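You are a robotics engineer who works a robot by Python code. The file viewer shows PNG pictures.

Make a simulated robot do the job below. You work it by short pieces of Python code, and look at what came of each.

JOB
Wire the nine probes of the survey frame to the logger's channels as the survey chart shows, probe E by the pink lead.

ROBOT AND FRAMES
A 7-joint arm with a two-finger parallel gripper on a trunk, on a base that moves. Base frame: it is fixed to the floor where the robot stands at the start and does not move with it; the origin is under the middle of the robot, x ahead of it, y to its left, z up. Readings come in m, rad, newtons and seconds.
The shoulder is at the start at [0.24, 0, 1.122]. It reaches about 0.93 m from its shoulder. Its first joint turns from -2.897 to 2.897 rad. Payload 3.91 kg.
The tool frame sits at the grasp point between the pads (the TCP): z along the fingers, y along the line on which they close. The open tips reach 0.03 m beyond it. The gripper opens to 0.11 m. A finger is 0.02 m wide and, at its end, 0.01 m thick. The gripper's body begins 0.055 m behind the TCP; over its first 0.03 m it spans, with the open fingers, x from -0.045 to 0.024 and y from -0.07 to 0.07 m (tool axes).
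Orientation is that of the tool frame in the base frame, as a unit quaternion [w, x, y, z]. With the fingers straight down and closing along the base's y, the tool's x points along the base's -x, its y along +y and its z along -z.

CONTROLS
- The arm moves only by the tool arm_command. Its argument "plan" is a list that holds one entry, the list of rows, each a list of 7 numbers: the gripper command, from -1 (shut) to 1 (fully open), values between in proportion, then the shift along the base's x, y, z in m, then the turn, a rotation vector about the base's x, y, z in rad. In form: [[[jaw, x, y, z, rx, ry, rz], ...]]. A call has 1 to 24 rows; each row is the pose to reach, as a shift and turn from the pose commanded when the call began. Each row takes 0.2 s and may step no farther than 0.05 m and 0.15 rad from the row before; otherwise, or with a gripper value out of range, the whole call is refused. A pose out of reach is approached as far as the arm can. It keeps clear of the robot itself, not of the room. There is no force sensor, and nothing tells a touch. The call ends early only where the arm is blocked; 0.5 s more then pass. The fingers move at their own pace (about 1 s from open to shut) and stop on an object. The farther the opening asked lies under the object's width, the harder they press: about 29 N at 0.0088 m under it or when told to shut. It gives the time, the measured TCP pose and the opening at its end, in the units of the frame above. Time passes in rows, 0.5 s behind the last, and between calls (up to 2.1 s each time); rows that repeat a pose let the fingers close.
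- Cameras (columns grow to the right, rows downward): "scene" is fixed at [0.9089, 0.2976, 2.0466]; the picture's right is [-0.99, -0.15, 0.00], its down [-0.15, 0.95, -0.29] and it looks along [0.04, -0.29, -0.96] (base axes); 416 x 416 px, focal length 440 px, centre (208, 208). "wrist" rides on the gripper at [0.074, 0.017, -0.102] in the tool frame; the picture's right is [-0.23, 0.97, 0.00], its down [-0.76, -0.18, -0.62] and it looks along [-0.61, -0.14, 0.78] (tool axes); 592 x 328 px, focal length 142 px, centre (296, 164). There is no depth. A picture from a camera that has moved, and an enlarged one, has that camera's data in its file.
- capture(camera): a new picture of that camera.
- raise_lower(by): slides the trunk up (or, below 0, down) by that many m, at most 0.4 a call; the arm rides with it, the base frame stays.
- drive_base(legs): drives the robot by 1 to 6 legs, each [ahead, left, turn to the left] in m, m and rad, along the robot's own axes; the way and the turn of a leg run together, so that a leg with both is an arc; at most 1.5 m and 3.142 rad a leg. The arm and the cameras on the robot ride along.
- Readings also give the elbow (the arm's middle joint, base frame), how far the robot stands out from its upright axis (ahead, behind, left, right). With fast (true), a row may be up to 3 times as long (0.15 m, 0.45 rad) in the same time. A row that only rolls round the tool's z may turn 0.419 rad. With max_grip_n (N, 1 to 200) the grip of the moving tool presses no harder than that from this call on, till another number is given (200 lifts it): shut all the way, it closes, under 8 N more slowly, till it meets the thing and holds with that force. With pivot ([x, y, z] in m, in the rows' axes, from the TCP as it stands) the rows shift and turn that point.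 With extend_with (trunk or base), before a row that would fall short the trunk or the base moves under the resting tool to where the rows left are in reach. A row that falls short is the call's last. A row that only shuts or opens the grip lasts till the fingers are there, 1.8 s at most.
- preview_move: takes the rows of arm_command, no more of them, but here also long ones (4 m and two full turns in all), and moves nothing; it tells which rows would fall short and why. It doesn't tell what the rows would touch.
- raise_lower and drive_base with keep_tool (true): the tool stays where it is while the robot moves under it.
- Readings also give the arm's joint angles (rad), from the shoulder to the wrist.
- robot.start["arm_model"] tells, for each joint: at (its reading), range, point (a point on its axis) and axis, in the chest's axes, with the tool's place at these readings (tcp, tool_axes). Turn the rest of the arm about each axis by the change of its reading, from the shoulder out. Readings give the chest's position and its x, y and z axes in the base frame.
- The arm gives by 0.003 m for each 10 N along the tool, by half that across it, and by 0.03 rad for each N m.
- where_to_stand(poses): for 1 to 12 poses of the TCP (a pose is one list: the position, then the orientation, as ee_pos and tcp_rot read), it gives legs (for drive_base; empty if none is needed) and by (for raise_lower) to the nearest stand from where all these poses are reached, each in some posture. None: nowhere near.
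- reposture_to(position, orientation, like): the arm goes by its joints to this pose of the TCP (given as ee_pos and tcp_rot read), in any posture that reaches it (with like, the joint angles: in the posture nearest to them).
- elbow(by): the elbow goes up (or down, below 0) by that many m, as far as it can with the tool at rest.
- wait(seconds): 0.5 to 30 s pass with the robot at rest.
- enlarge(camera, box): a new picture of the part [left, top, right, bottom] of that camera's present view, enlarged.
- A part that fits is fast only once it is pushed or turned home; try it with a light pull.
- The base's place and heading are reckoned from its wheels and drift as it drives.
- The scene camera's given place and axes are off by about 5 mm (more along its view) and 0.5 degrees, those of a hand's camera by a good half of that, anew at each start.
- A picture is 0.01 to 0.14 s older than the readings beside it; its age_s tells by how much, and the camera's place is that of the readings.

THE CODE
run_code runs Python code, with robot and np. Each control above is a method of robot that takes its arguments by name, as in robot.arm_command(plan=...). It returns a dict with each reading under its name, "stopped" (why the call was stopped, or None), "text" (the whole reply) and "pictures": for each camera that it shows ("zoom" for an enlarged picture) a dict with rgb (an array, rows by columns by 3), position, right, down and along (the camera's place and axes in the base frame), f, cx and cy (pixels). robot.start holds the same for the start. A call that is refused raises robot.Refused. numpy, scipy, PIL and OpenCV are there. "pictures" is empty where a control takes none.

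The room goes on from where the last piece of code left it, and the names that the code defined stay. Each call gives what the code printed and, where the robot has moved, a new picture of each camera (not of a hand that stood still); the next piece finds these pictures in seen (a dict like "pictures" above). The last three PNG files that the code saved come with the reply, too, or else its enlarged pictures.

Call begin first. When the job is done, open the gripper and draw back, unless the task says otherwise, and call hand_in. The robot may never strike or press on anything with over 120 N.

Request:
begin()

```text
The code runs in /workdir/runs/start0.
clock: 0.0
ee_pos: [0.5599, 0.2661, 1.1517]
tcp_rot: [0.0, 0.0, 1.0, 0.0]
width: 0.1102
joint angles: [-1.665, 1.778, 1.087, 1.894, -1.944, -1.946, -0.353]
elbow: [0.2388, 0.3512, 1.21]
trunk travel left (down, up): [-0.637, 0.045]
robot x, y, heading: [0.0003, -0.004, -0.0]
stands out: [0.606, 0.34, 0.419, 0.34]
chest position: [0.1397, 0.0003, 1.1225]
chest axes: [[1.0, 0.0, 0.0], [0.0, 1.0, 0.0], [0.0, 0.0, 1.0]]
at 0 s; pictures: scene, wrist
```

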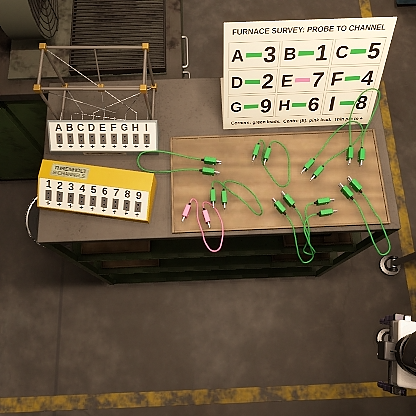

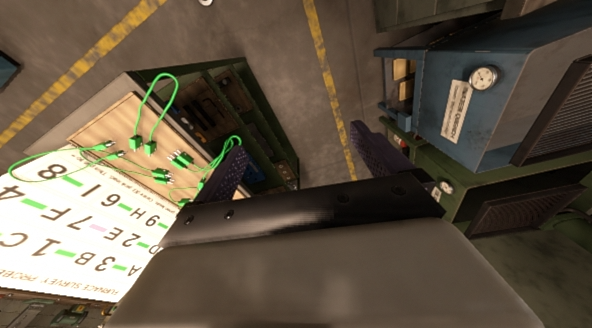

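```python
import json
print({k:v for k,v in robot.start.items() if k not in('pictures',)})
for k,p in robot.start['pictures'].items():
    print(k,{a:(b if a!='rgb' else b.shape) for a,b in p.items()})
r=robot.enlarge(camera='scene',box=[210,10,410,140])
r=robot.enlarge(camera='scene',box=[20,30,180,240])
r=robot.enlarge(camera='scene',box=[130,100,410,280])
print(r['text'])
```

```text
{'stopped': None, 'text': 'clock: 0.0\nee_pos: [0.5599, 0.2661, 1.1517]\ntcp_rot: [0.0, 0.0, 1.0, 0.0]\nwidth: 0.1102\njoint angles: [-1.665, 1.778, 1.087, 1.894, -1.944, -1.946, -0.353]\nelbow: [0.2388, 0.3512, 1.21]\ntrunk travel left (down, up): [-0.637, 0.045]\nrobot x, y, heading: [0.0003, -0.004, -0.0]\nstands out: [0.606, 0.34, 0.419, 0.34]\nchest position: [0.1397, 0.0003, 1.1225]\nchest axes: [[1.0, 0.0, 0.0], [0.0, 1.0, 0.0], [0.0, 0.0, 1.0]]', 'clock': 0.0, 'ee_pos': [0.5599, 0.2661, 1.1517], 'tcp_rot': [0.0, 0.0, 1.0, 0.0], 'width': 0.1102, 'joint angles': [-1.665, 1.778, 1.087, 1.894, -1.944, -1.946, -0.353], 'elbow': [0.2388, 0.3512, 1.21], 'trunk travel left (down, up)': [-0.637, 0.045], 'robot x, y, heading': [0.0003, -0.004, -0.0], 'stands out': [0.606, 0.34, 0.419, 0.34], 'chest position': [0.1397, 0.0003, 1.1225], 'chest axes': [[1.0, 0.0, 0.0], [0.0, 1.0, 0.0], [0.0, 0.0, 1.0]], 'arm_model': {'at': [-1.66417, 1.77814, 1.08717, 1.89386, -1.94447, -1.94552, -0.35308], 'range': [[-2.86234, 2.86234], [-1.15192, 2.16421], [-2.56563, 2.56563], [0.03491, 2.56563], [-2.86234, 2.86234], [-2.00713, 2.00713], [-3.00197, 3.00197]], 'point': [[0.1, 0.0, 0.1], [0.1, 0.0, 0.0], [0.0901, 0.1052, 0.0222], [0.0985, 0.3503, 0.0902], [0.2061, 0.3457, 0.1443], [0.4199, 0.2671, 0.234], [0.4199, 0.2671, 0.164]], 'axis': [[0.0, 0.0, -1.0], [0.9956, 0.0933, 0.0], [-0.0913, 0.9743, 0.2059], [0.446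, 0.2249, -0.8663], [0.8733, -0.3213, 0.3661], [-0.3453, -0.9385, 0.0001], [0.0001, -0.0001, -1.0]], 'slides': [False, False, False, False, False, False, False], 'tcp': [0.4199, 0.2671, 0.029], 'tool_axes': [[-1.0, -0.0005, -0.0001], [-0.0005, 1.0, -0.0001], [0.0001, -0.0001, -1.0]]}}
scene {'position': array([0.9089, 0.2976, 2.0466]), 'right': array([-0.9884, -0.152 ,  0.    ]), 'down': array([-0.1454,  0.9457, -0.2906]), 'along': array([ 0.0442, -0.2873, -0.9568]), 'f': 439.8, 'cx': 208.0, 'cy': 208.0, 'age_s': 0.03, 'rgb': (416, 416, 3)}
wrist {'position': array([0.4872, 0.2839, 1.2537]), 'right': array([ 0.2255,  0.9743, -0.0019]), 'down': array([ 0.7619, -0.1751,  0.6235]), 'along': array([ 0.6072, -0.142 , -0.7818]), 'f': 142.0, 'cx': 296.0, 'cy': 164.0, 'age_s': 0.045, 'rgb': (328, 592, 3)}
1.49 times; it has an f, cx and cy of its own
at 0 s; pictures: 002_zoom.png, 003_zoom.png, 004_zoom.png
```

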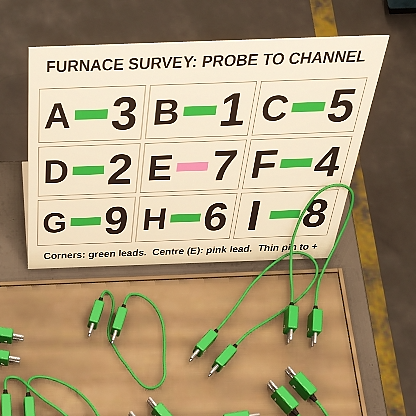

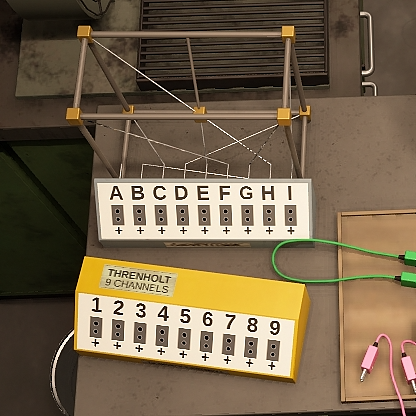

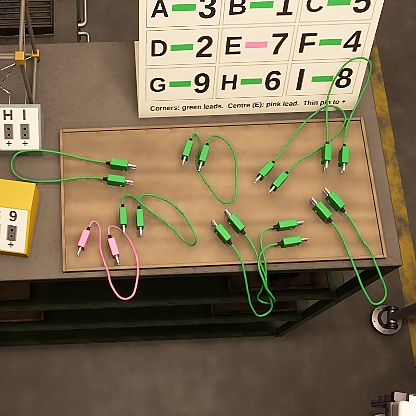

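```python
from PIL import Image
import cv2
def zoom(box,cam='scene',name=None,scale=2):
    r=robot.enlarge(camera=cam,box=box)
    p=r['pictures']['zoom']
    if name:
        im=Image.fromarray(p['rgb']); im=im.resize((im.width*scale,im.height*scale),Image.LANCZOS); im.save(name)
    return p
z1=zoom([45,105,115,175],name='a.png')
z2=zoom([40,160,110,230],name='b.png')
z3=zoom([170,170,240,240],name='c.png')
print({a:b for a,b in z1.items() if a!='rgb'})
```

```text
{'position': array([0.9089, 0.2976, 2.0466]), 'right': array([-0.9884, -0.152 ,  0.    ]), 'down': array([-0.1454,  0.9457, -0.2906]), 'along': array([ 0.0442, -0.2873, -0.9568]), 'f': 2613.7, 'cx': 968.7, 'cy': 612.1, 'age_s': 0.03}
at 0 s; pictures: a.png, b.png, c.png
```

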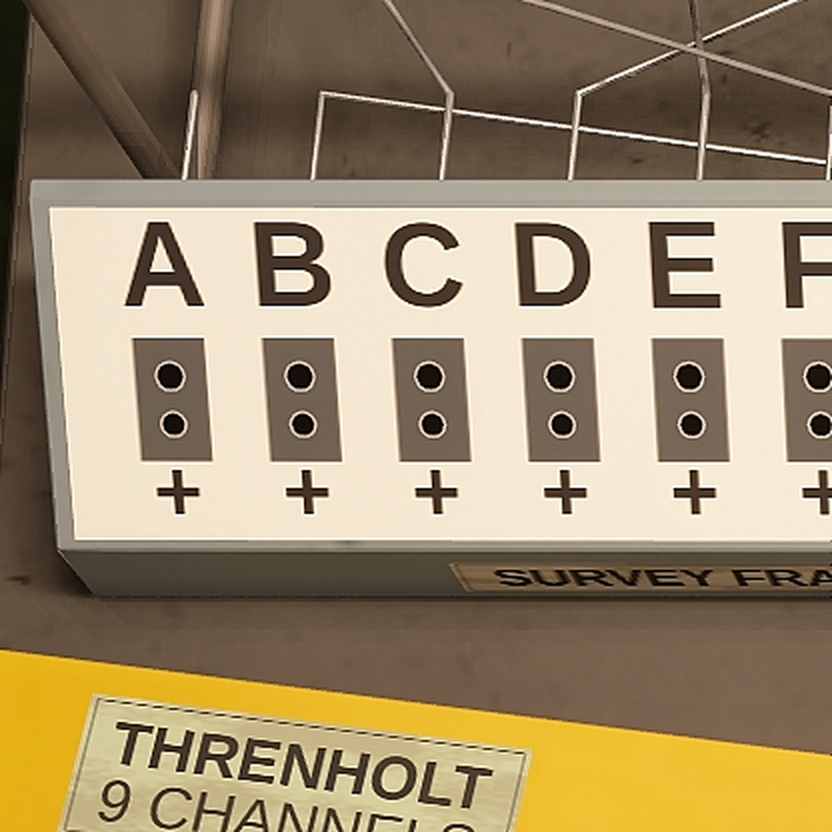

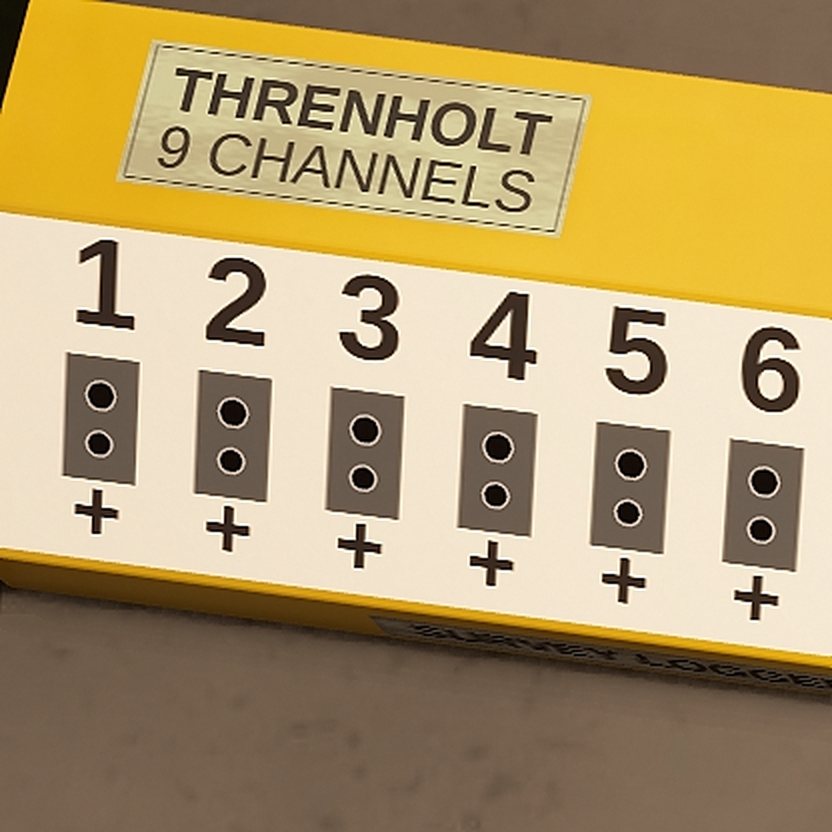

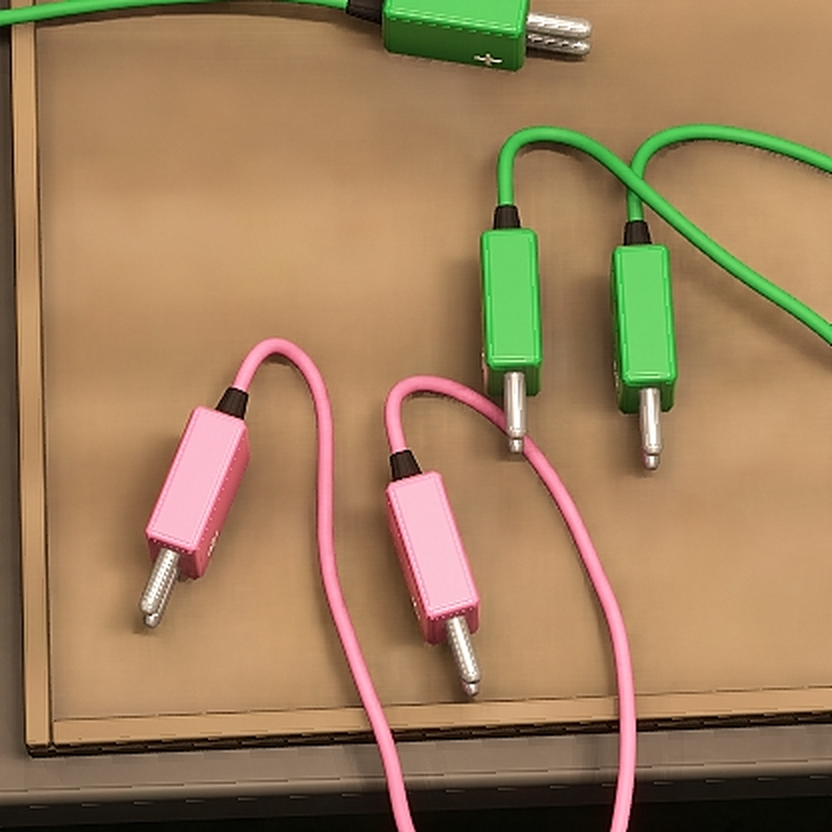

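```python
z1=zoom([190,130,260,200],name='a.png')
z2=zoom([240,125,330,195],name='b.png')
z3=zoom([300,130,380,210],name='c.png')
```

```text
at 0 s; pictures: a.png, b.png, c.png
```

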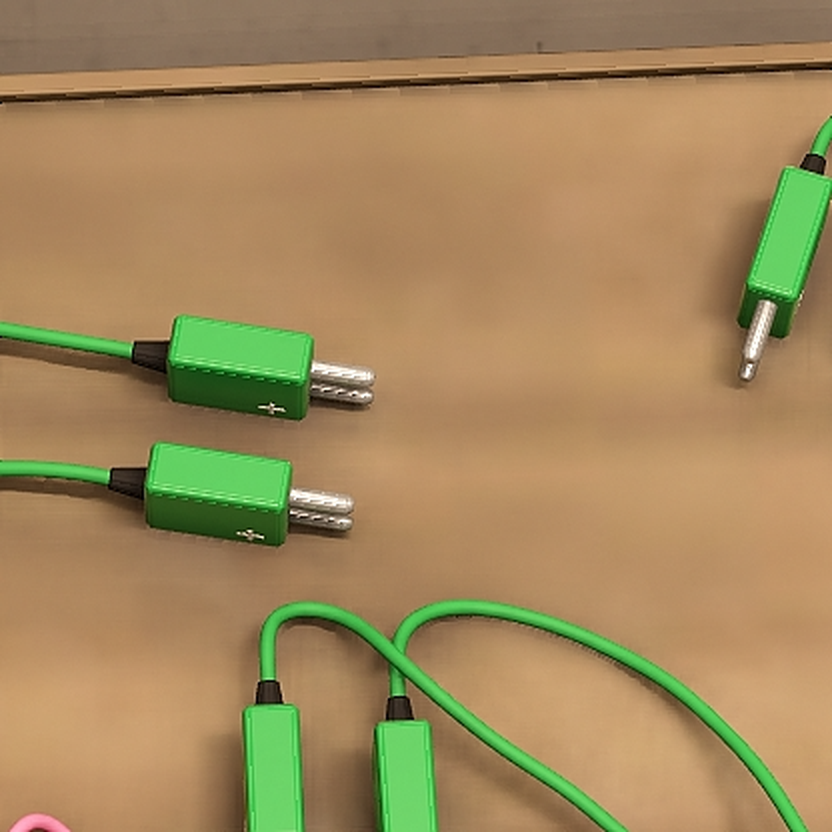

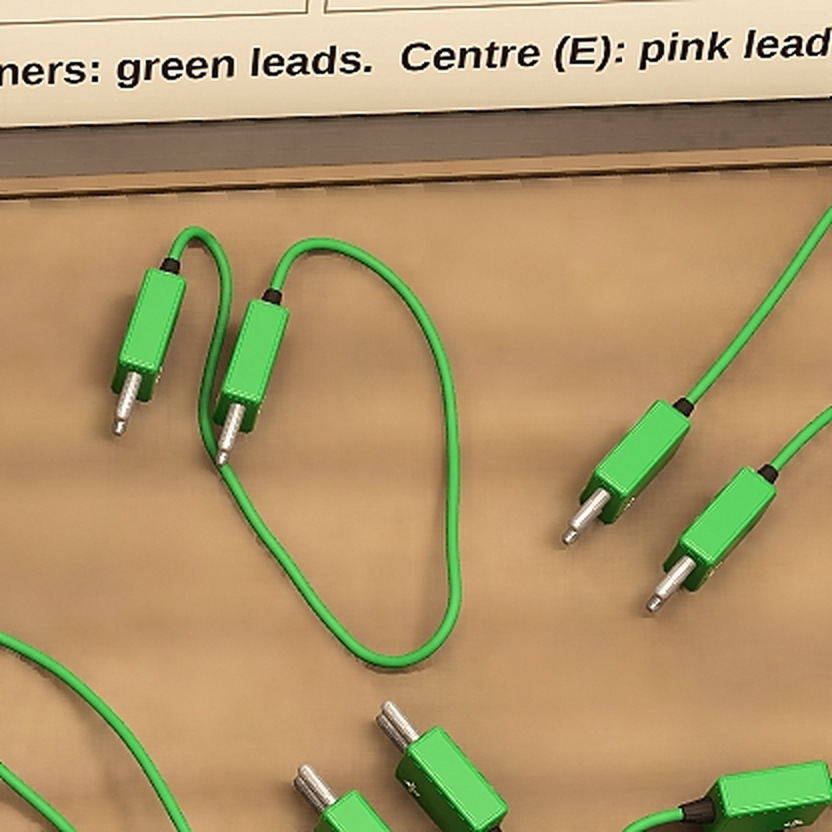

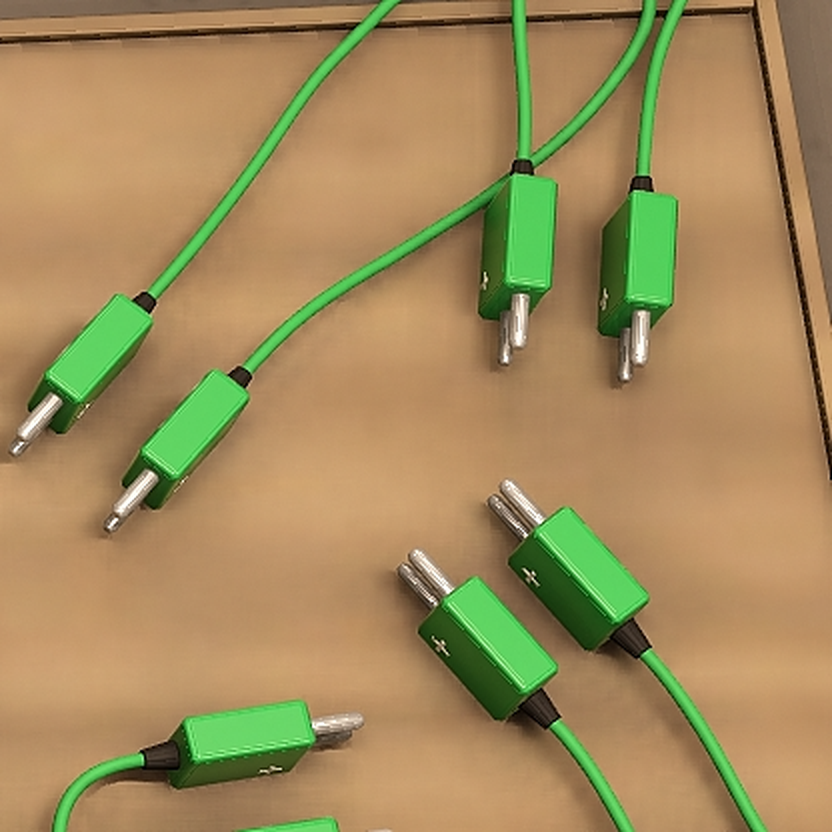

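```python
z1=zoom([268,180,338,250],name='a.png')
z2=zoom([95,105,165,175],name='b.png')
z3=zoom([90,160,160,230],name='c.png')
```

```text
at 0 s; pictures: a.png, b.png, c.png
```

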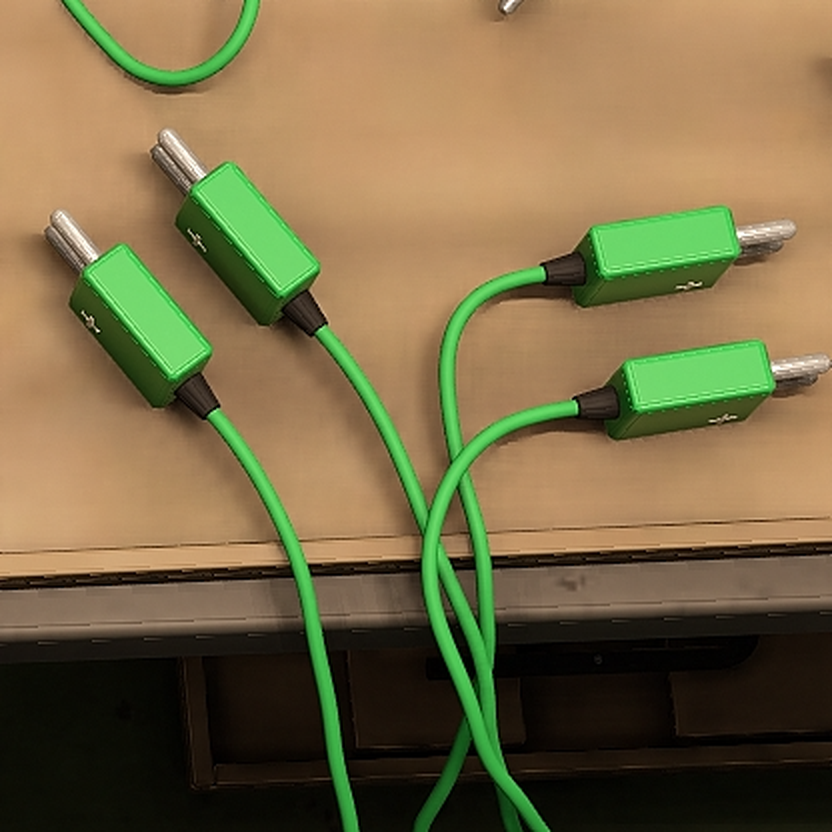

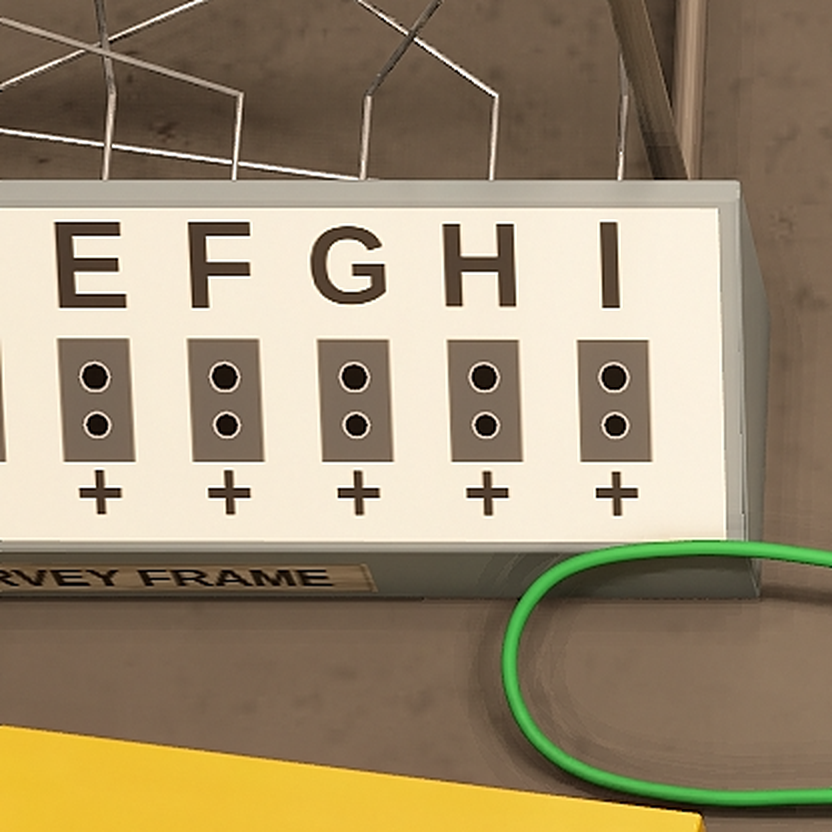

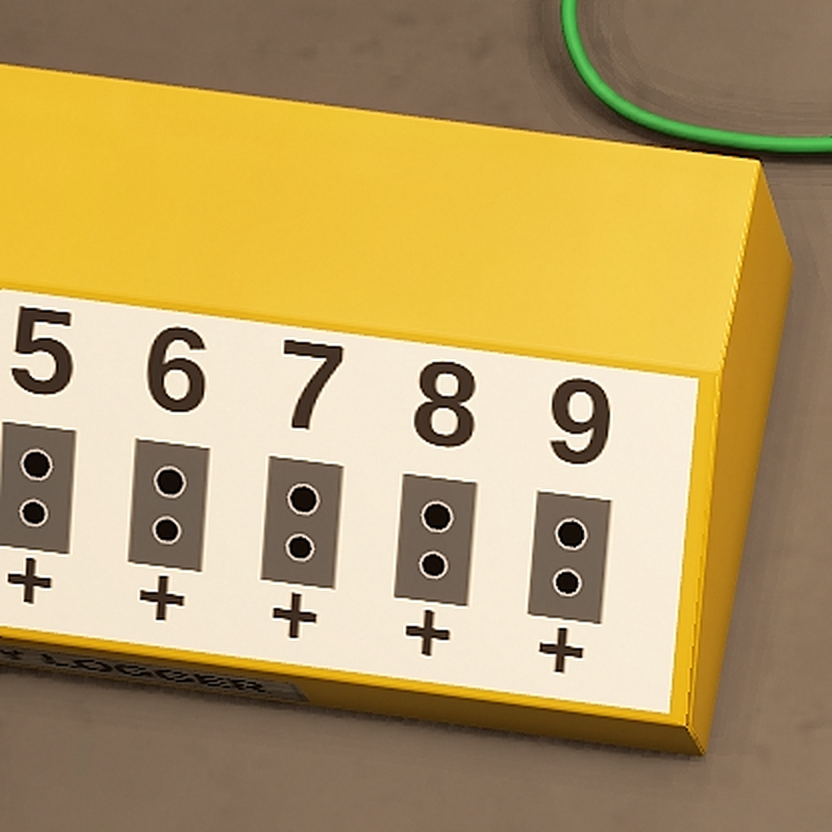

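```python
import time
from scipy.spatial.transform import Rotation as R
def ray(p,u,v):
    d=np.array(p['along'])+np.array(p['right'])*(u-p['cx'])/p['f']+np.array(p['down'])*(v-p['cy'])/p['f']
    return np.array(p['position']),d/np.linalg.norm(d)
def onz(p,u,v,z):
    o,d=ray(p,u,v); return o+d*(z-o[2])/d[2]
def proj(p,X):
    X=np.asarray(X)-np.array(p['position']); z=X@p['along']
    return np.stack([p['cx']+p['f']*(X@p['right'])/z,p['cy']+p['f']*(X@p['down'])/z],-1)
def tri(rays):
    A=np.zeros((3,3));b=np.zeros(3)
    for o,d in rays:
        M=np.eye(3)-np.outer(d,d);A+=M;b+=M@o
    X=np.linalg.solve(A,b)
    return X,[float(np.linalg.norm(np.cross(X-o,d))) for o,d in rays]
S0=robot.start['pictures']['scene'];W0=robot.start['pictures']['wrist']
zw=zoom([60,60,260,220],cam='wrist',name='a.png')
print(zw['rgb'].shape,zw['f'],zw['cx'],zw['cy'])
zs=zoom([300,160,416,276],name='b.png')
Image.fromarray(S0['rgb']).resize((1248,1248),Image.LANCZOS).save('c.png')
```

```text
(328, 592, 3) 291.1 574.8 213.2
at 0 s; pictures: a.png, b.png, c.png
```

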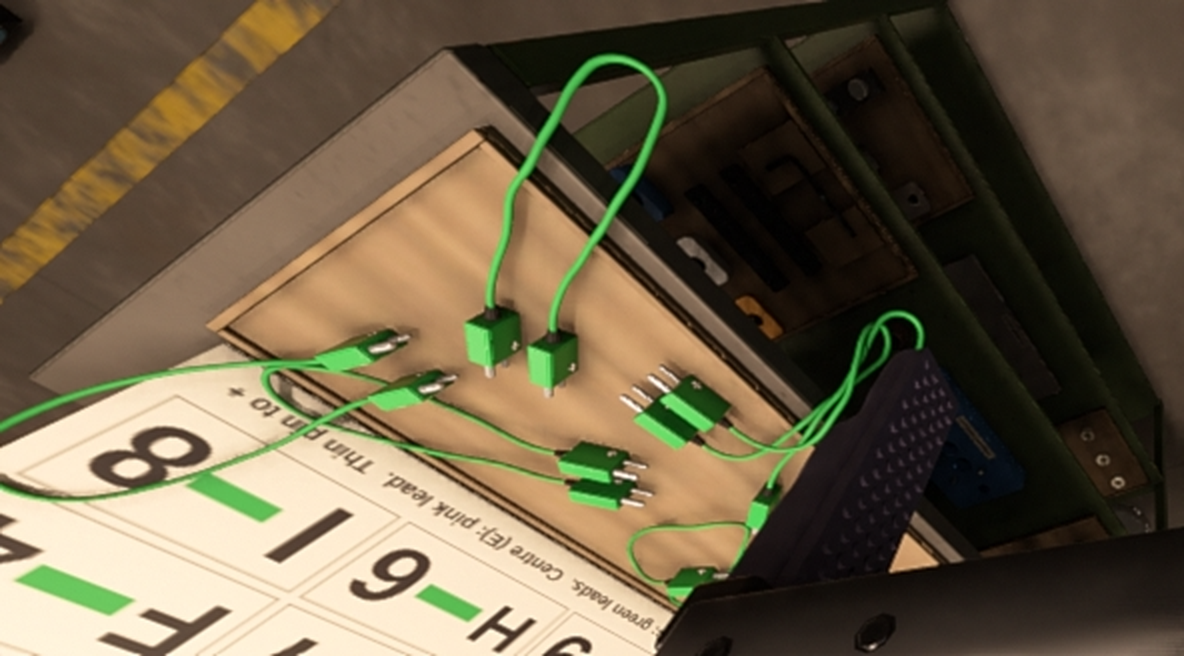

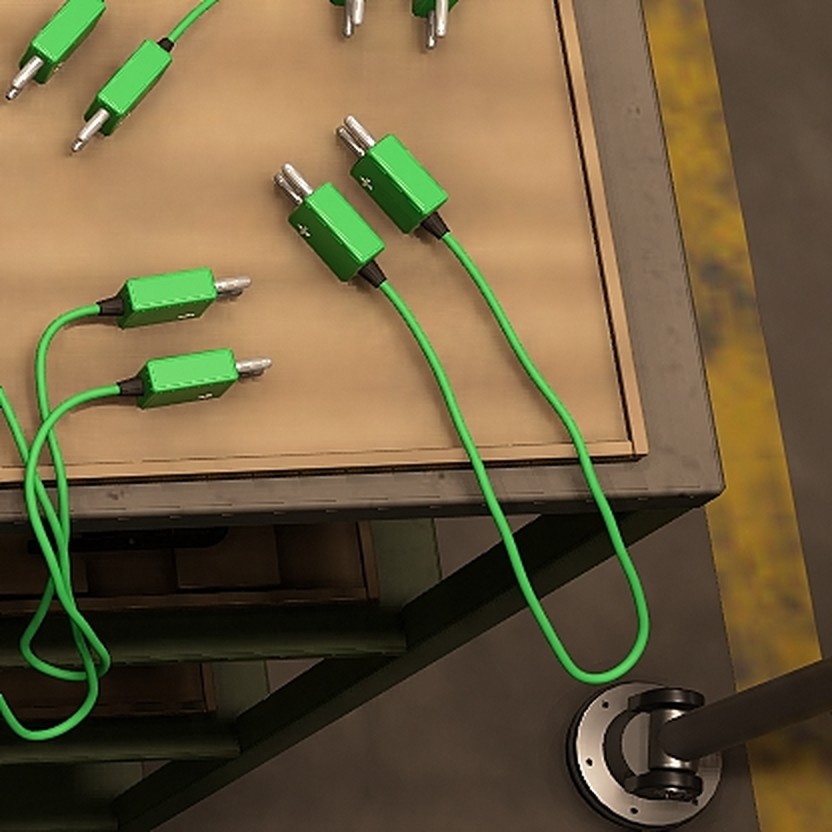

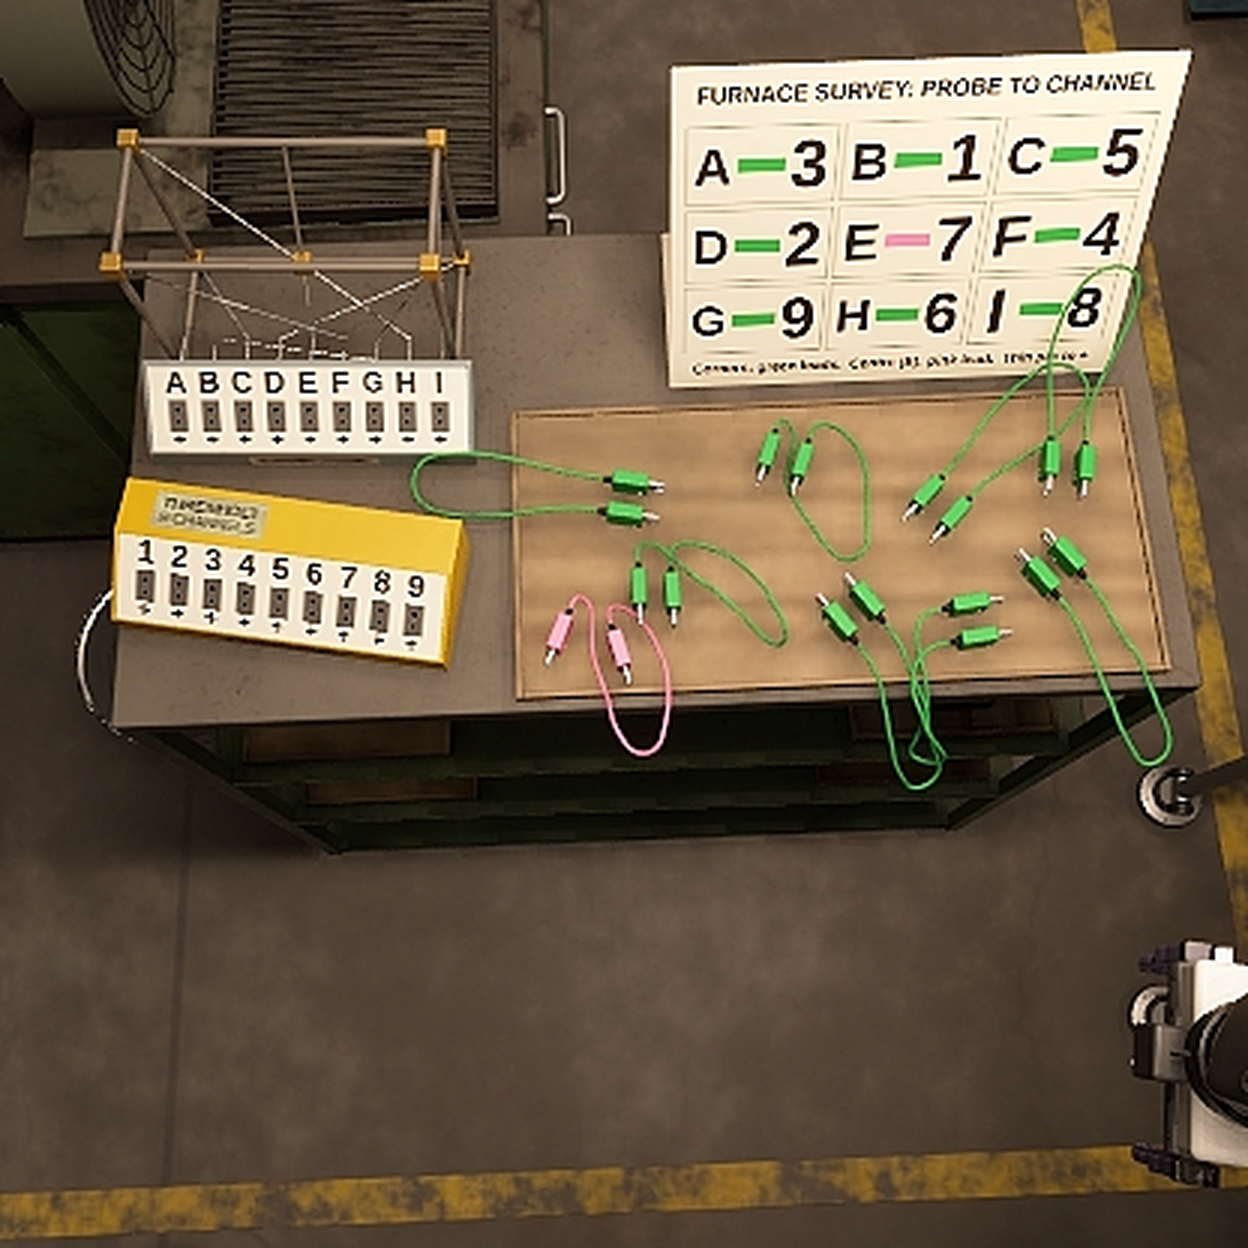

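```python
np.set_printoptions(precision=4,suppress=True,linewidth=160)
for nm,w,s in [('bench corner',(447,48),(722,492)),('tray corner',(476,131),(648,455))]:
    print(nm,tri([ray(zw,w[0]/2,w[1]/2),ray(zs,s[0]/2,s[1]/2)]))
print('tray back corner',tri([ray(zw,206/2,326/2),ray(S0,1122/3,389/3)]))
print('foot',onz(S0,1170/3,795/3,0.03),onz(S0,1155/3,1015/3,0.03))
print('bench floor corners',onz(S0,330/3,852/3,0),onz(S0,950/3,828/3,0))
for h in (0.85,0.9,0.95):
  print(h,[onz(S0,u/3,v/3,h) for u,v in [(112,725),(1197,686),(150,250),(1150,235)]])
```

```text
bench corner (array([ 0.4422, -0.067 ,  0.9069]), [0.0020764490585447647, 0.002076449058544891])
tray corner (array([ 0.4763, -0.072 ,  0.9221]), [0.001549427637475874, 0.0015494276374757184])
tray back corner (array([ 0.5305, -0.3399,  0.925 ]), [0.002965945963440551, 0.002965945963440516])
foot [ 0.1309 -0.164   0.03  ] [0.1419 0.1657 0.03  ]
bench floor corners [1.3953 0.1147 0.    ] [ 0.4543 -0.0674  0.    ]
0.85 [array([1.4181, 0.107 , 0.85  ]), array([ 0.4257, -0.0832,  0.85  ]), array([ 1.5117, -0.3877,  0.85  ]), array([ 0.4872, -0.5633,  0.85  ])]
0.9 [array([1.3968, 0.115 , 0.9   ]), array([ 0.4459, -0.0673,  0.9   ]), array([ 1.4865, -0.359 ,  0.9   ]), array([ 0.5049, -0.5273,  0.9   ])]
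0.95 [array([1.3755, 0.123 , 0.95  ]), array([ 0.4661, -0.0514,  0.95  ]), array([ 1.4613, -0.3304,  0.95  ]), array([ 0.5225, -0.4913,  0.95  ])]
at 0 s; pictures: none, as the robot has not moved
```

```python
zw=zoom([296,0,592,240],cam='wrist',name='a.png')
Image.fromarray(W0['rgb']).resize((1184,656),Image.LANCZOS).save('b.png')
for u,v in [(378,50),(385,110),(378,30),(410,150)]:
    print(u,v,onz(W0,u,v,0))
print(robot.where_to_stand(poses=[[1.35,-0.15,1.0,0,0,1,0],[0.6,-0.25,0.95,0,0,1,0]])['text'])
```

```text
378 50 [0.61   0.8321 0.    ]
385 110 [1.0511 0.9417 0.    ]
378 30 [0.5041 0.8195 0.    ]
410 150 [1.5455 1.2596 0.    ]
legs: [[0.675, 0.375, 0.0], [0.0, 0.0, -0.524]]
by: 0.0
at 0 s; pictures: scene, wrist, a.png, b.png
```

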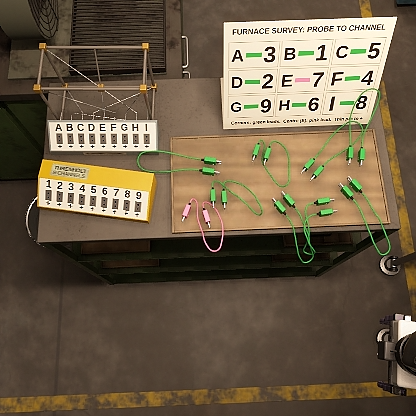

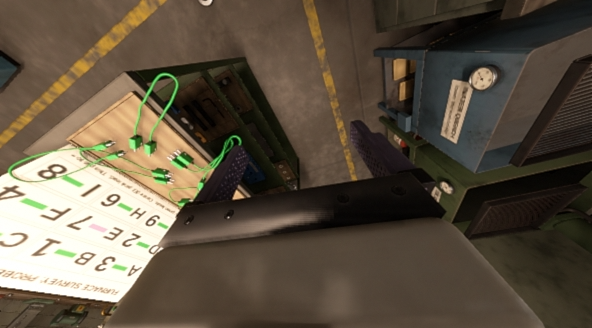

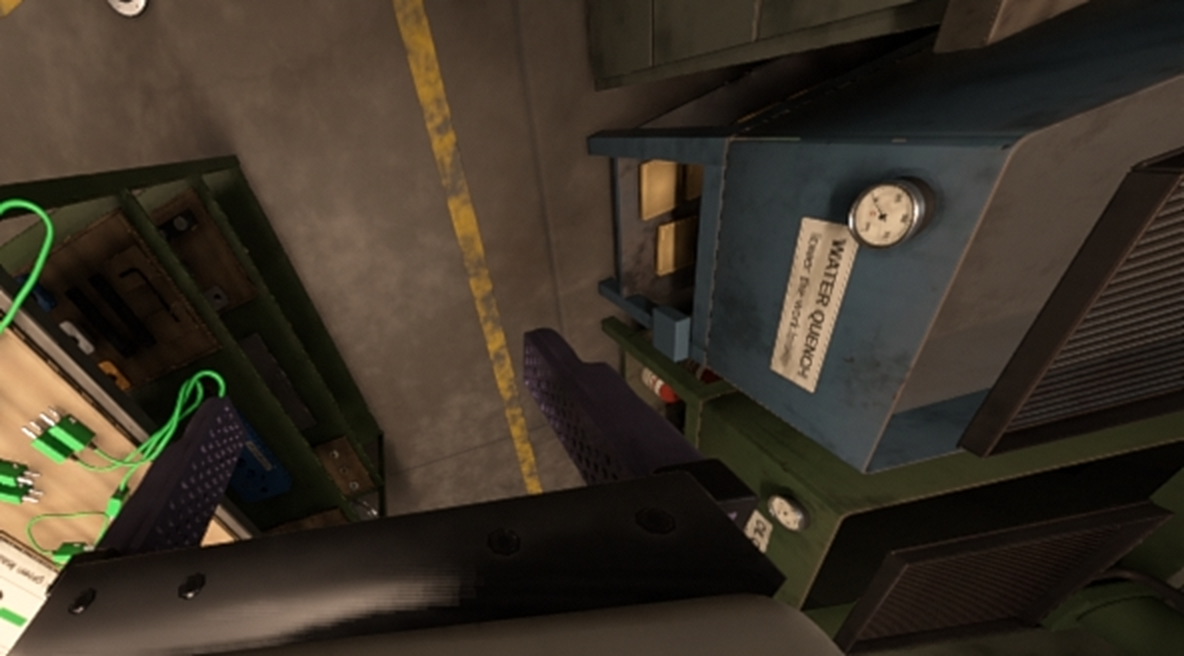

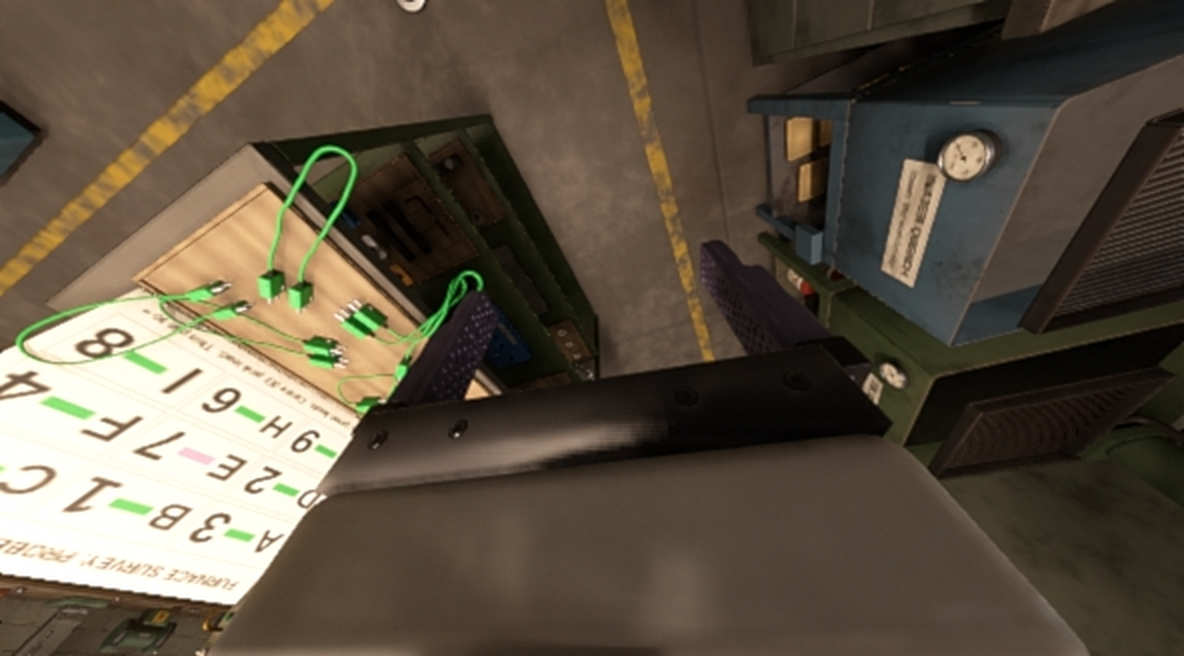

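```python
def q2R(q): return R.from_quat([q[1],q[2],q[3],q[0]])
def R2q(r):
    q=r.as_quat(); return [float(q[3]),float(q[0]),float(q[1]),float(q[2])]
class St: pass
G=St(); G.p=np.array(robot.start['ee_pos']); G.R=q2R(robot.start['tcp_rot']); G.jaw=1.0; G.last=robot.start; G.log=[]
def rows_to(p,Rt,jaw=None,step=0.04,rstep=0.12,p0=None,R0=None):
    p0=G.p if p0 is None else p0; R0=G.R if R0 is None else R0
    jaw=G.jaw if jaw is None else jaw
    dp=np.array(p)-p0; rv=(Rt*R0.inv()).as_rotvec()
    n=int(max(1,np.ceil(np.linalg.norm(dp)/step),np.ceil(np.linalg.norm(rv)/rstep)))
    return [(jaw,p0+dp*k/n,R.from_rotvec(rv*k/n)*R0) for k in range(1,n+1)]
def send(way,verbose=False,**kw):
    r=None
    for i in range(0,len(way),24):
        ch=way[i:i+24]
        rows=[[float(j)]+[float(x) for x in (p-G.p)]+[float(x) for x in (Rr*G.R.inv()).as_rotvec()] for j,p,Rr in ch]
        r=robot.arm_command(plan=[rows],**kw)
        G.jaw,G.p,G.R=ch[-1][0],ch[-1][1].copy(),ch[-1][2]; G.last=r
        e=np.array(r['ee_pos'])-G.p; er=(q2R(r['tcp_rot'])*G.R.inv()).as_rotvec()
        G.log.append((G.p.copy(),G.R,{k:v for k,v in r.items() if k!='pictures'}))
        if verbose: print('err mm',e*1000,'mrad',er*1000,'w',r['width'],'q',r['joint angles'])
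        if r['stopped']:
            print('STOPPED',r['stopped'],r['text']); G.p=np.array(r['ee_pos']); G.R=q2R(r['tcp_rot']); raise RuntimeError('stopped')
    return r
def move(p,Rt=None,jaw=None,step=0.04,rstep=0.12,verbose=False,**kw):
    return send(rows_to(p,G.R if Rt is None else Rt,jaw,step,rstep),verbose,**kw)
for p in ([0.56,0.266,1.22],[0.55,0.2,1.25],[0.54,0.15,1.25]):
    r=move(p,verbose=True)
    w=r['pictures']['wrist']
    print(q2R(r['tcp_rot']).inv().apply(w['position']-r['ee_pos']), r['chest position'], r['robot x, y, heading'])
print(r['text'])
```

```text
err mm [-0.2  1.4  0.4] mrad [0. 0. 0.] w 0.1102 q [-1.67, 1.95, 1.052, 1.752, -2.077, -1.965, -0.288]
Traceback (most recent call last):
  File "code8", line 30, in <module>
    w=r['pictures']['wrist']
      ~~~~~~~~~~~~~^^^^^^^^^
KeyError: 'wrist'
at 1 s; pictures: scene, wrist
```

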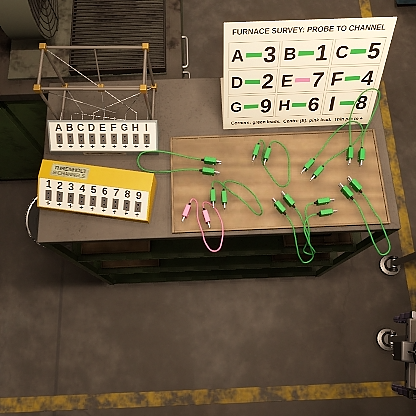

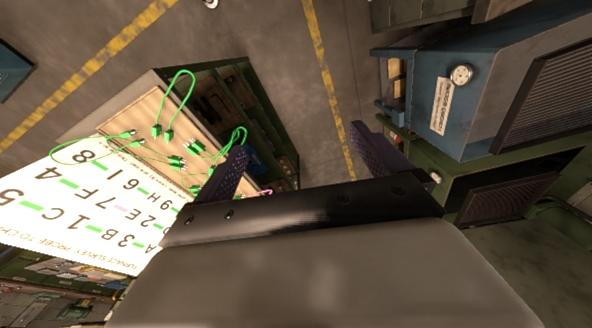

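```python
AM=robot.start['arm_model']
AX=np.array(AM['axis']);AX/=np.linalg.norm(AX,axis=1)[:,None];PT=np.array(AM['point']);Q0=np.array(AM['at']);RNG=np.array(AM['range'])
def fk(q,full=False):
    Rm=np.eye(3);t=np.zeros(3);pts=[];axs=[]
    for i in range(7):
        pts.append(Rm@PT[i]+t);axs.append(Rm@AX[i])
        Ri=R.from_rotvec(AX[i]*(q[i]-Q0[i])).as_matrix()
        t=Rm@(PT[i]-Ri@PT[i])+t;Rm=Rm@Ri
    p=Rm@np.array(AM['tcp'])+t;Rt=Rm@np.array(AM['tool_axes']).T
    return (p,Rt,np.array(pts),np.array(axs)) if full else (p,Rt)
def rep():
    r=robot.capture(camera='wrist'); w=r['pictures']['wrist']
    Rw=np.array([w['right'],w['down'],w['along']]).T
    print('cmd',G.p,'ee',r.get('ee_pos'),'cam-cmd',G.R.inv().apply(w['position']-G.p)*1000,'rot',R.from_matrix(G.R.inv().as_matrix()@Rw).as_rotvec())
    return r
r=rep();print(r['text'])
for p in ([0.55,0.2,1.25],[0.54,0.15,1.25],[0.54,0.15,1.251],[0.54,0.15,1.25]):
    r=move(p,verbose=True)
    print('fk',fk(r['joint angles'])[0]+r['chest position']-G.p, r['chest position'], r['robot x, y, heading'])
    rep()
r=robot.wait(seconds=1);print(r['text']);rep()
```

```text
cmd [0.56  0.266 1.22 ] ee None cam-cmd [  74.6   17.8 -102.2] rot [-0.4781 -0.6026  1.7241]
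taken
err mm [  3.1  18.6 -10. ] mrad [2. 0. 0.] w 0.1102 q [-1.627, 1.962, 0.972, 1.812, -2.142, -1.998, -0.435]
fk [ 0.0029  0.0189 -0.01  ] [0.1394, -0.0001, 1.1225] [0.0003, -0.004, -0.0]
cmd [0.55 0.2  1.25] ee None cam-cmd [ 70.1  35.6 -92.2] rot [-0.4801 -0.6029  1.7244]
err mm [ 2.4 18.3 -8. ] mrad [ 4. -2.  2.] w 0.1102 q [-1.587, 1.957, 0.906, 1.911, -2.21, -1.997, -0.602]
fk [ 0.0012  0.0186 -0.0089] [0.1394, -0.0002, 1.1223] [0.0003, -0.004, -0.0]
cmd [0.54 0.15 1.25] ee None cam-cmd [ 72.4  36.  -93.5] rot [-0.4814 -0.6025  1.7214]
err mm [  2.6  19.  -10. ] mrad [2. 0. 0.] w 0.1102 q [-1.585, 1.958, 0.908, 1.904, -2.211, -1.998, -0.599]
fk [ 0.0022  0.0194 -0.0091] [0.1394, -0.0001, 1.1223] [0.0003, -0.004, -0.0]
cmd [0.54  0.15  1.251] ee None cam-cmd [ 70.4  36.  -93. ] rot [-0.4791 -0.6041  1.7222]
err mm [ 2.5 21.1 -8.3] mrad [2. 0. 0.] w 0.1102 q [-1.587, 1.955, 0.909, 1.906, -2.208, -1.998, -0.597]
fk [ 0.002   0.0206 -0.0092] [0.1394, -0.0001, 1.1223] [0.0003, -0.004, -0.0]
cmd [0.54 0.15 1.25] ee None cam-cmd [ 70.9  37.5 -92.8] rot [-0.4796 -0.6041  1.7237]
clock: 4.4
ee_pos: [0.5425, 0.1711, 1.2417]
tcp_rot: [0.0, 0.0, 1.0, 0.001]
width: 0.1102
joint angles: [-1.587, 1.955, 0.909, 1.906, -2.208, -1.998, -0.597]
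elbow: [0.2631, 0.3285, 1.2784]
trunk travel left (down, up): [-0.637, 0.045]
robot x, y, heading: [0.0003, -0.004, -0.0]
stands out: [0.594, 0.34, 0.401, 0.34]
chest position: [0.1394, -0.0001, 1.1223]
chest axes: [[1.0, 0.0, 0.0], [0.0, 1.0, 0.0], [0.0, 0.0, 1.0]]
cmd [0.54 0.15 1.25] ee None cam-cmd [ 70.9  37.5 -92.8] rot [-0.4797 -0.6039  1.7235]
at 4 s; pictures: scene, wrist
```

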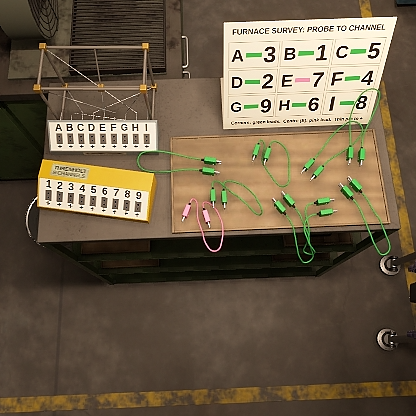

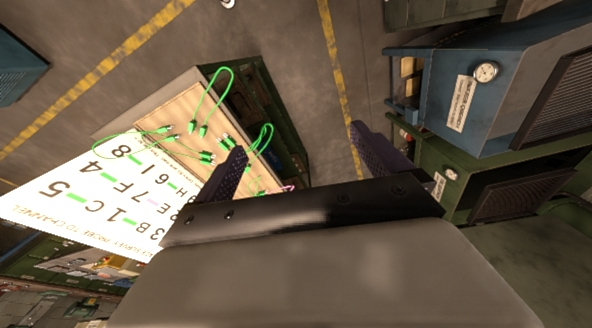

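```python
print(G.log[1][2]['text']); print(G.log[1][2].keys())
print(G.log[2][2]['text'])
r=robot.preview_move(plan=[[[1,0,0,0.1,0,0,0]]]);print(r)
```

```text
clock: 1.6
ee_pos: [0.5531, 0.2186, 1.24]
tcp_rot: [0.0, 0.0, 1.0, 0.001]
width: 0.1102
joint angles: [-1.627, 1.962, 0.972, 1.812, -2.142, -1.998, -0.435]
elbow: [0.253, 0.3255, 1.2783]
out of reach, approached as far as the arm can: row 2 (row 2: the arm would meet the robot's body; short by 0.022 m and 0.0 rad)
joints allow a turn about the tool's z of: [3.316, 0.0]
trunk travel left (down, up): [-0.637, 0.045]
robot x, y, heading: [0.0003, -0.004, -0.0]
stands out: [0.602, 0.34, 0.4, 0.34]
chest position: [0.1394, -0.0001, 1.1225]
chest axes: [[1.0, 0.0, 0.0], [0.0, 1.0, 0.0], [0.0, 0.0, 1.0]]
dict_keys(['stopped', 'text', 'clock', 'ee_pos', 'tcp_rot', 'width', 'joint angles', 'elbow', 'out of reach, approached as far as the arm can', "joints allow a turn about the tool's z of", 'trunk travel left (down, up)', 'robot x, y, heading', 'stands out', 'chest position', 'chest axes'])
clock: 2.4
ee_pos: [0.5424, 0.1683, 1.242]
tcp_rot: [0.001, -0.001, 1.0, 0.002]
width: 0.1102
joint angles: [-1.587, 1.957, 0.906, 1.911, -2.21, -1.997, -0.602]
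elbow: [0.2619, 0.3256, 1.2761]
joints allow a turn about the tool's z of: [3.491, 0.0]
trunk travel left (down, up): [-0.637, 0.045]
robot x, y, heading: [0.0003, -0.004, -0.0]
stands out: [0.593, 0.34, 0.401, 0.34]
chest position: [0.1394, -0.0002, 1.1223]
chest axes: [[1.0, 0.0, 0.0], [0.0, 1.0, 0.0001], [0.0, -0.0001, 1.0]]
{'stopped': None, 'text': "would fall short: row 1 (row 1: the arm would meet the robot's body; short by 0.097 m and 0.0 rad; no clear posture reaches the last pose from here; it does with the tool turned by [0.192, 0.192, 0.0] rad about the base axes; with extend_with the robot looks for a place from which the rows are in reach)", 'would fall short': "row 1 (row 1: the arm would meet the robot's body; short by 0.097 m and 0.0 rad; no clear posture reaches the last pose from here; it does with the tool turned by [0.192, 0.192, 0.0] rad about the base axes; with extend_with the robot looks for a place from which the rows are in reach)", 'pictures': {}}
at 4 s; pictures: scene, wrist
```

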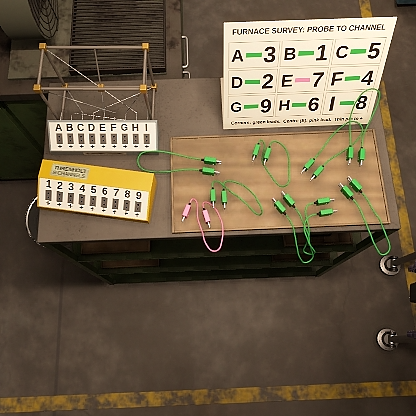

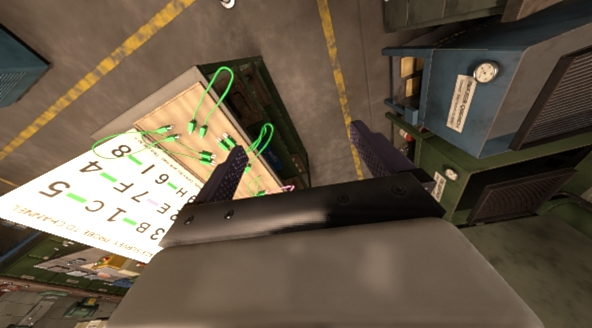

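```python
def sync(r):
    G.p=np.array(r['ee_pos']); G.R=q2R(r['tcp_rot']); G.last=r
class Short(Exception): pass
def send(way,verbose=False,**kw):
    r=None
    for i in range(0,len(way),24):
        ch=way[i:i+24]
        rows=[[float(j)]+[float(x) for x in (p-G.p)]+[float(x) for x in (Rr*G.R.inv()).as_rotvec()] for j,p,Rr in ch]
        r=robot.arm_command(plan=[rows],**kw)
        G.jaw,G.p,G.R=ch[-1][0],ch[-1][1].copy(),ch[-1][2]; G.last=r
        e=np.array(r['ee_pos'])-G.p; er=(q2R(r['tcp_rot'])*G.R.inv()).as_rotvec()
        G.log.append((G.p.copy(),G.R,{k:v for k,v in r.items() if k!='pictures'}))
        if verbose: print('err mm',np.round(e*1000,1),'mrad',np.round(er*1000),'w',r['width'],'q',r['joint angles'])
        if r['stopped'] or any(k.startswith('out of reach') for k in r):
            print('STOPPED',r['stopped'],r['text']); sync(r); raise Short('stopped')
    return r
r=robot.drive_base(legs=[[0.045,0.278,0],[0,0,0.188]]);print(r['text']);sync(r)
```

```text
clock: 8.0
ee_pos: [0.5445, 0.5482, 1.2424]
tcp_rot: [0.0, -0.094, 0.996, -0.001]
width: 0.1102
joint angles: [-1.587, 1.955, 0.908, 1.906, -2.21, -2.0, -0.597]
elbow: [0.2429, 0.6466, 1.28]
trunk travel left (down, up): [-0.638, 0.045]
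robot x, y, heading: [0.0416, 0.2829, 0.191]
stands out: [0.593, 0.34, 0.401, 0.34]
chest position: [0.1816, 0.3054, 1.1233]
chest axes: [[0.9825, 0.1862, -0.0001], [-0.1862, 0.9825, 0.0003], [0.0001, -0.0003, 1.0]]
at 8 s; pictures: scene, wrist
```

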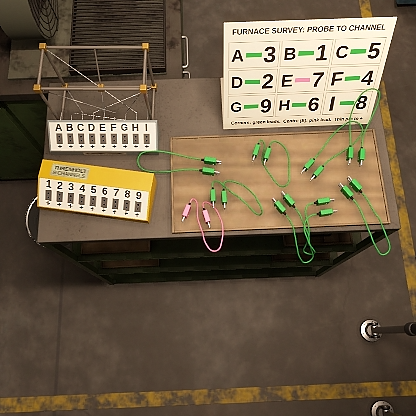

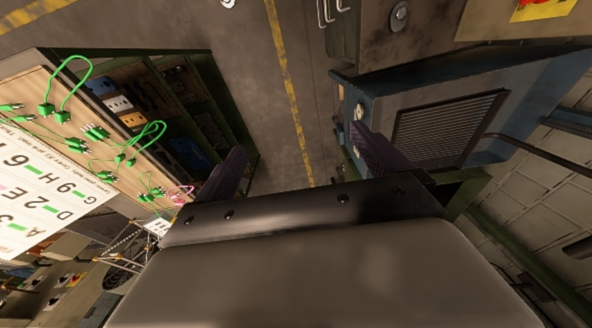

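```python
r=robot.drive_base(legs=[[0.83,0,0]]);print(r['text']);sync(r)
```

```text
clock: 12.3
ee_pos: [1.3493, 0.703, 1.2407]
tcp_rot: [-0.001, -0.093, 0.996, 0.0]
width: 0.1102
joint angles: [-1.587, 1.955, 0.908, 1.906, -2.21, -2.0, -0.597]
elbow: [1.0462, 0.8018, 1.2777]
trunk travel left (down, up): [-0.638, 0.045]
robot x, y, heading: [0.8512, 0.4365, 0.187]
stands out: [0.594, 0.34, 0.401, 0.34]
chest position: [0.986, 0.461, 1.123]
chest axes: [[0.9828, 0.1849, -0.0004], [-0.1849, 0.9828, 0.0], [0.0004, 0.0001, 1.0]]
at 12 s; pictures: scene, wrist
```

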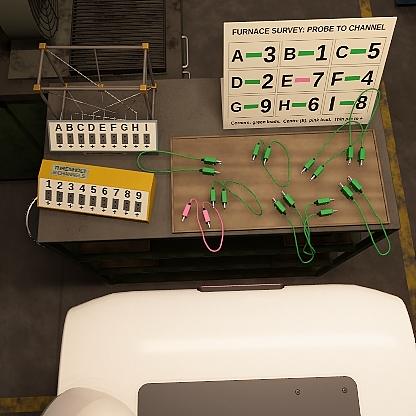

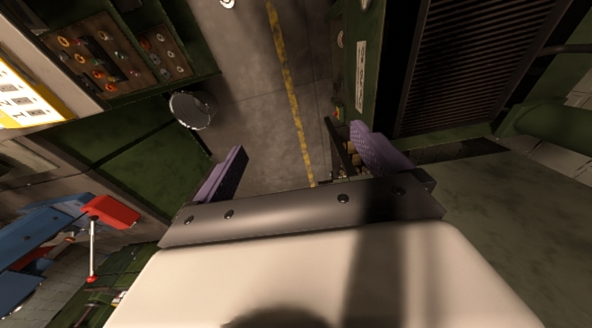

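```python
r=robot.drive_base(legs=[[0,0,-np.pi/2]]);print(r['text']);sync(r)
r=robot.raise_lower(by=0.04);print(r['text']);sync(r)
```

```text
clock: 16.4
ee_pos: [1.1031, -0.0719, 1.2406]
tcp_rot: [0.0, 0.646, 0.763, 0.0]
width: 0.1102
joint angles: [-1.587, 1.957, 0.908, 1.906, -2.21, -2.0, -0.597]
elbow: [1.2086, 0.2289, 1.2755]
trunk travel left (down, up): [-0.638, 0.045]
robot x, y, heading: [0.8477, 0.4379, -1.411]
stands out: [0.593, 0.34, 0.401, 0.34]
chest position: [0.8696, 0.2974, 1.1217]
chest axes: [[0.1628, -0.9867, 0.0], [0.9867, 0.1628, 0.0001], [-0.0001, 0.0, 1.0]]
clock: 17.5
ee_pos: [1.1034, -0.071, 1.2811]
tcp_rot: [0.0, 0.646, 0.763, 0.0]
width: 0.1102
joint angles: [-1.587, 1.958, 0.906, 1.901, -2.211, -2.002, -0.595]
elbow: [1.2095, 0.231, 1.3147]
trunk travel left (down, up): [-0.678, 0.005]
robot x, y, heading: [0.8477, 0.4379, -1.411]
stands out: [0.593, 0.34, 0.401, 0.34]
chest position: [0.8704, 0.2977, 1.1601]
chest axes: [[0.1634, -0.9866, -0.0001], [0.9866, 0.1634, -0.0001], [0.0001, -0.0001, 1.0]]
at 17 s; pictures: scene, wrist
```

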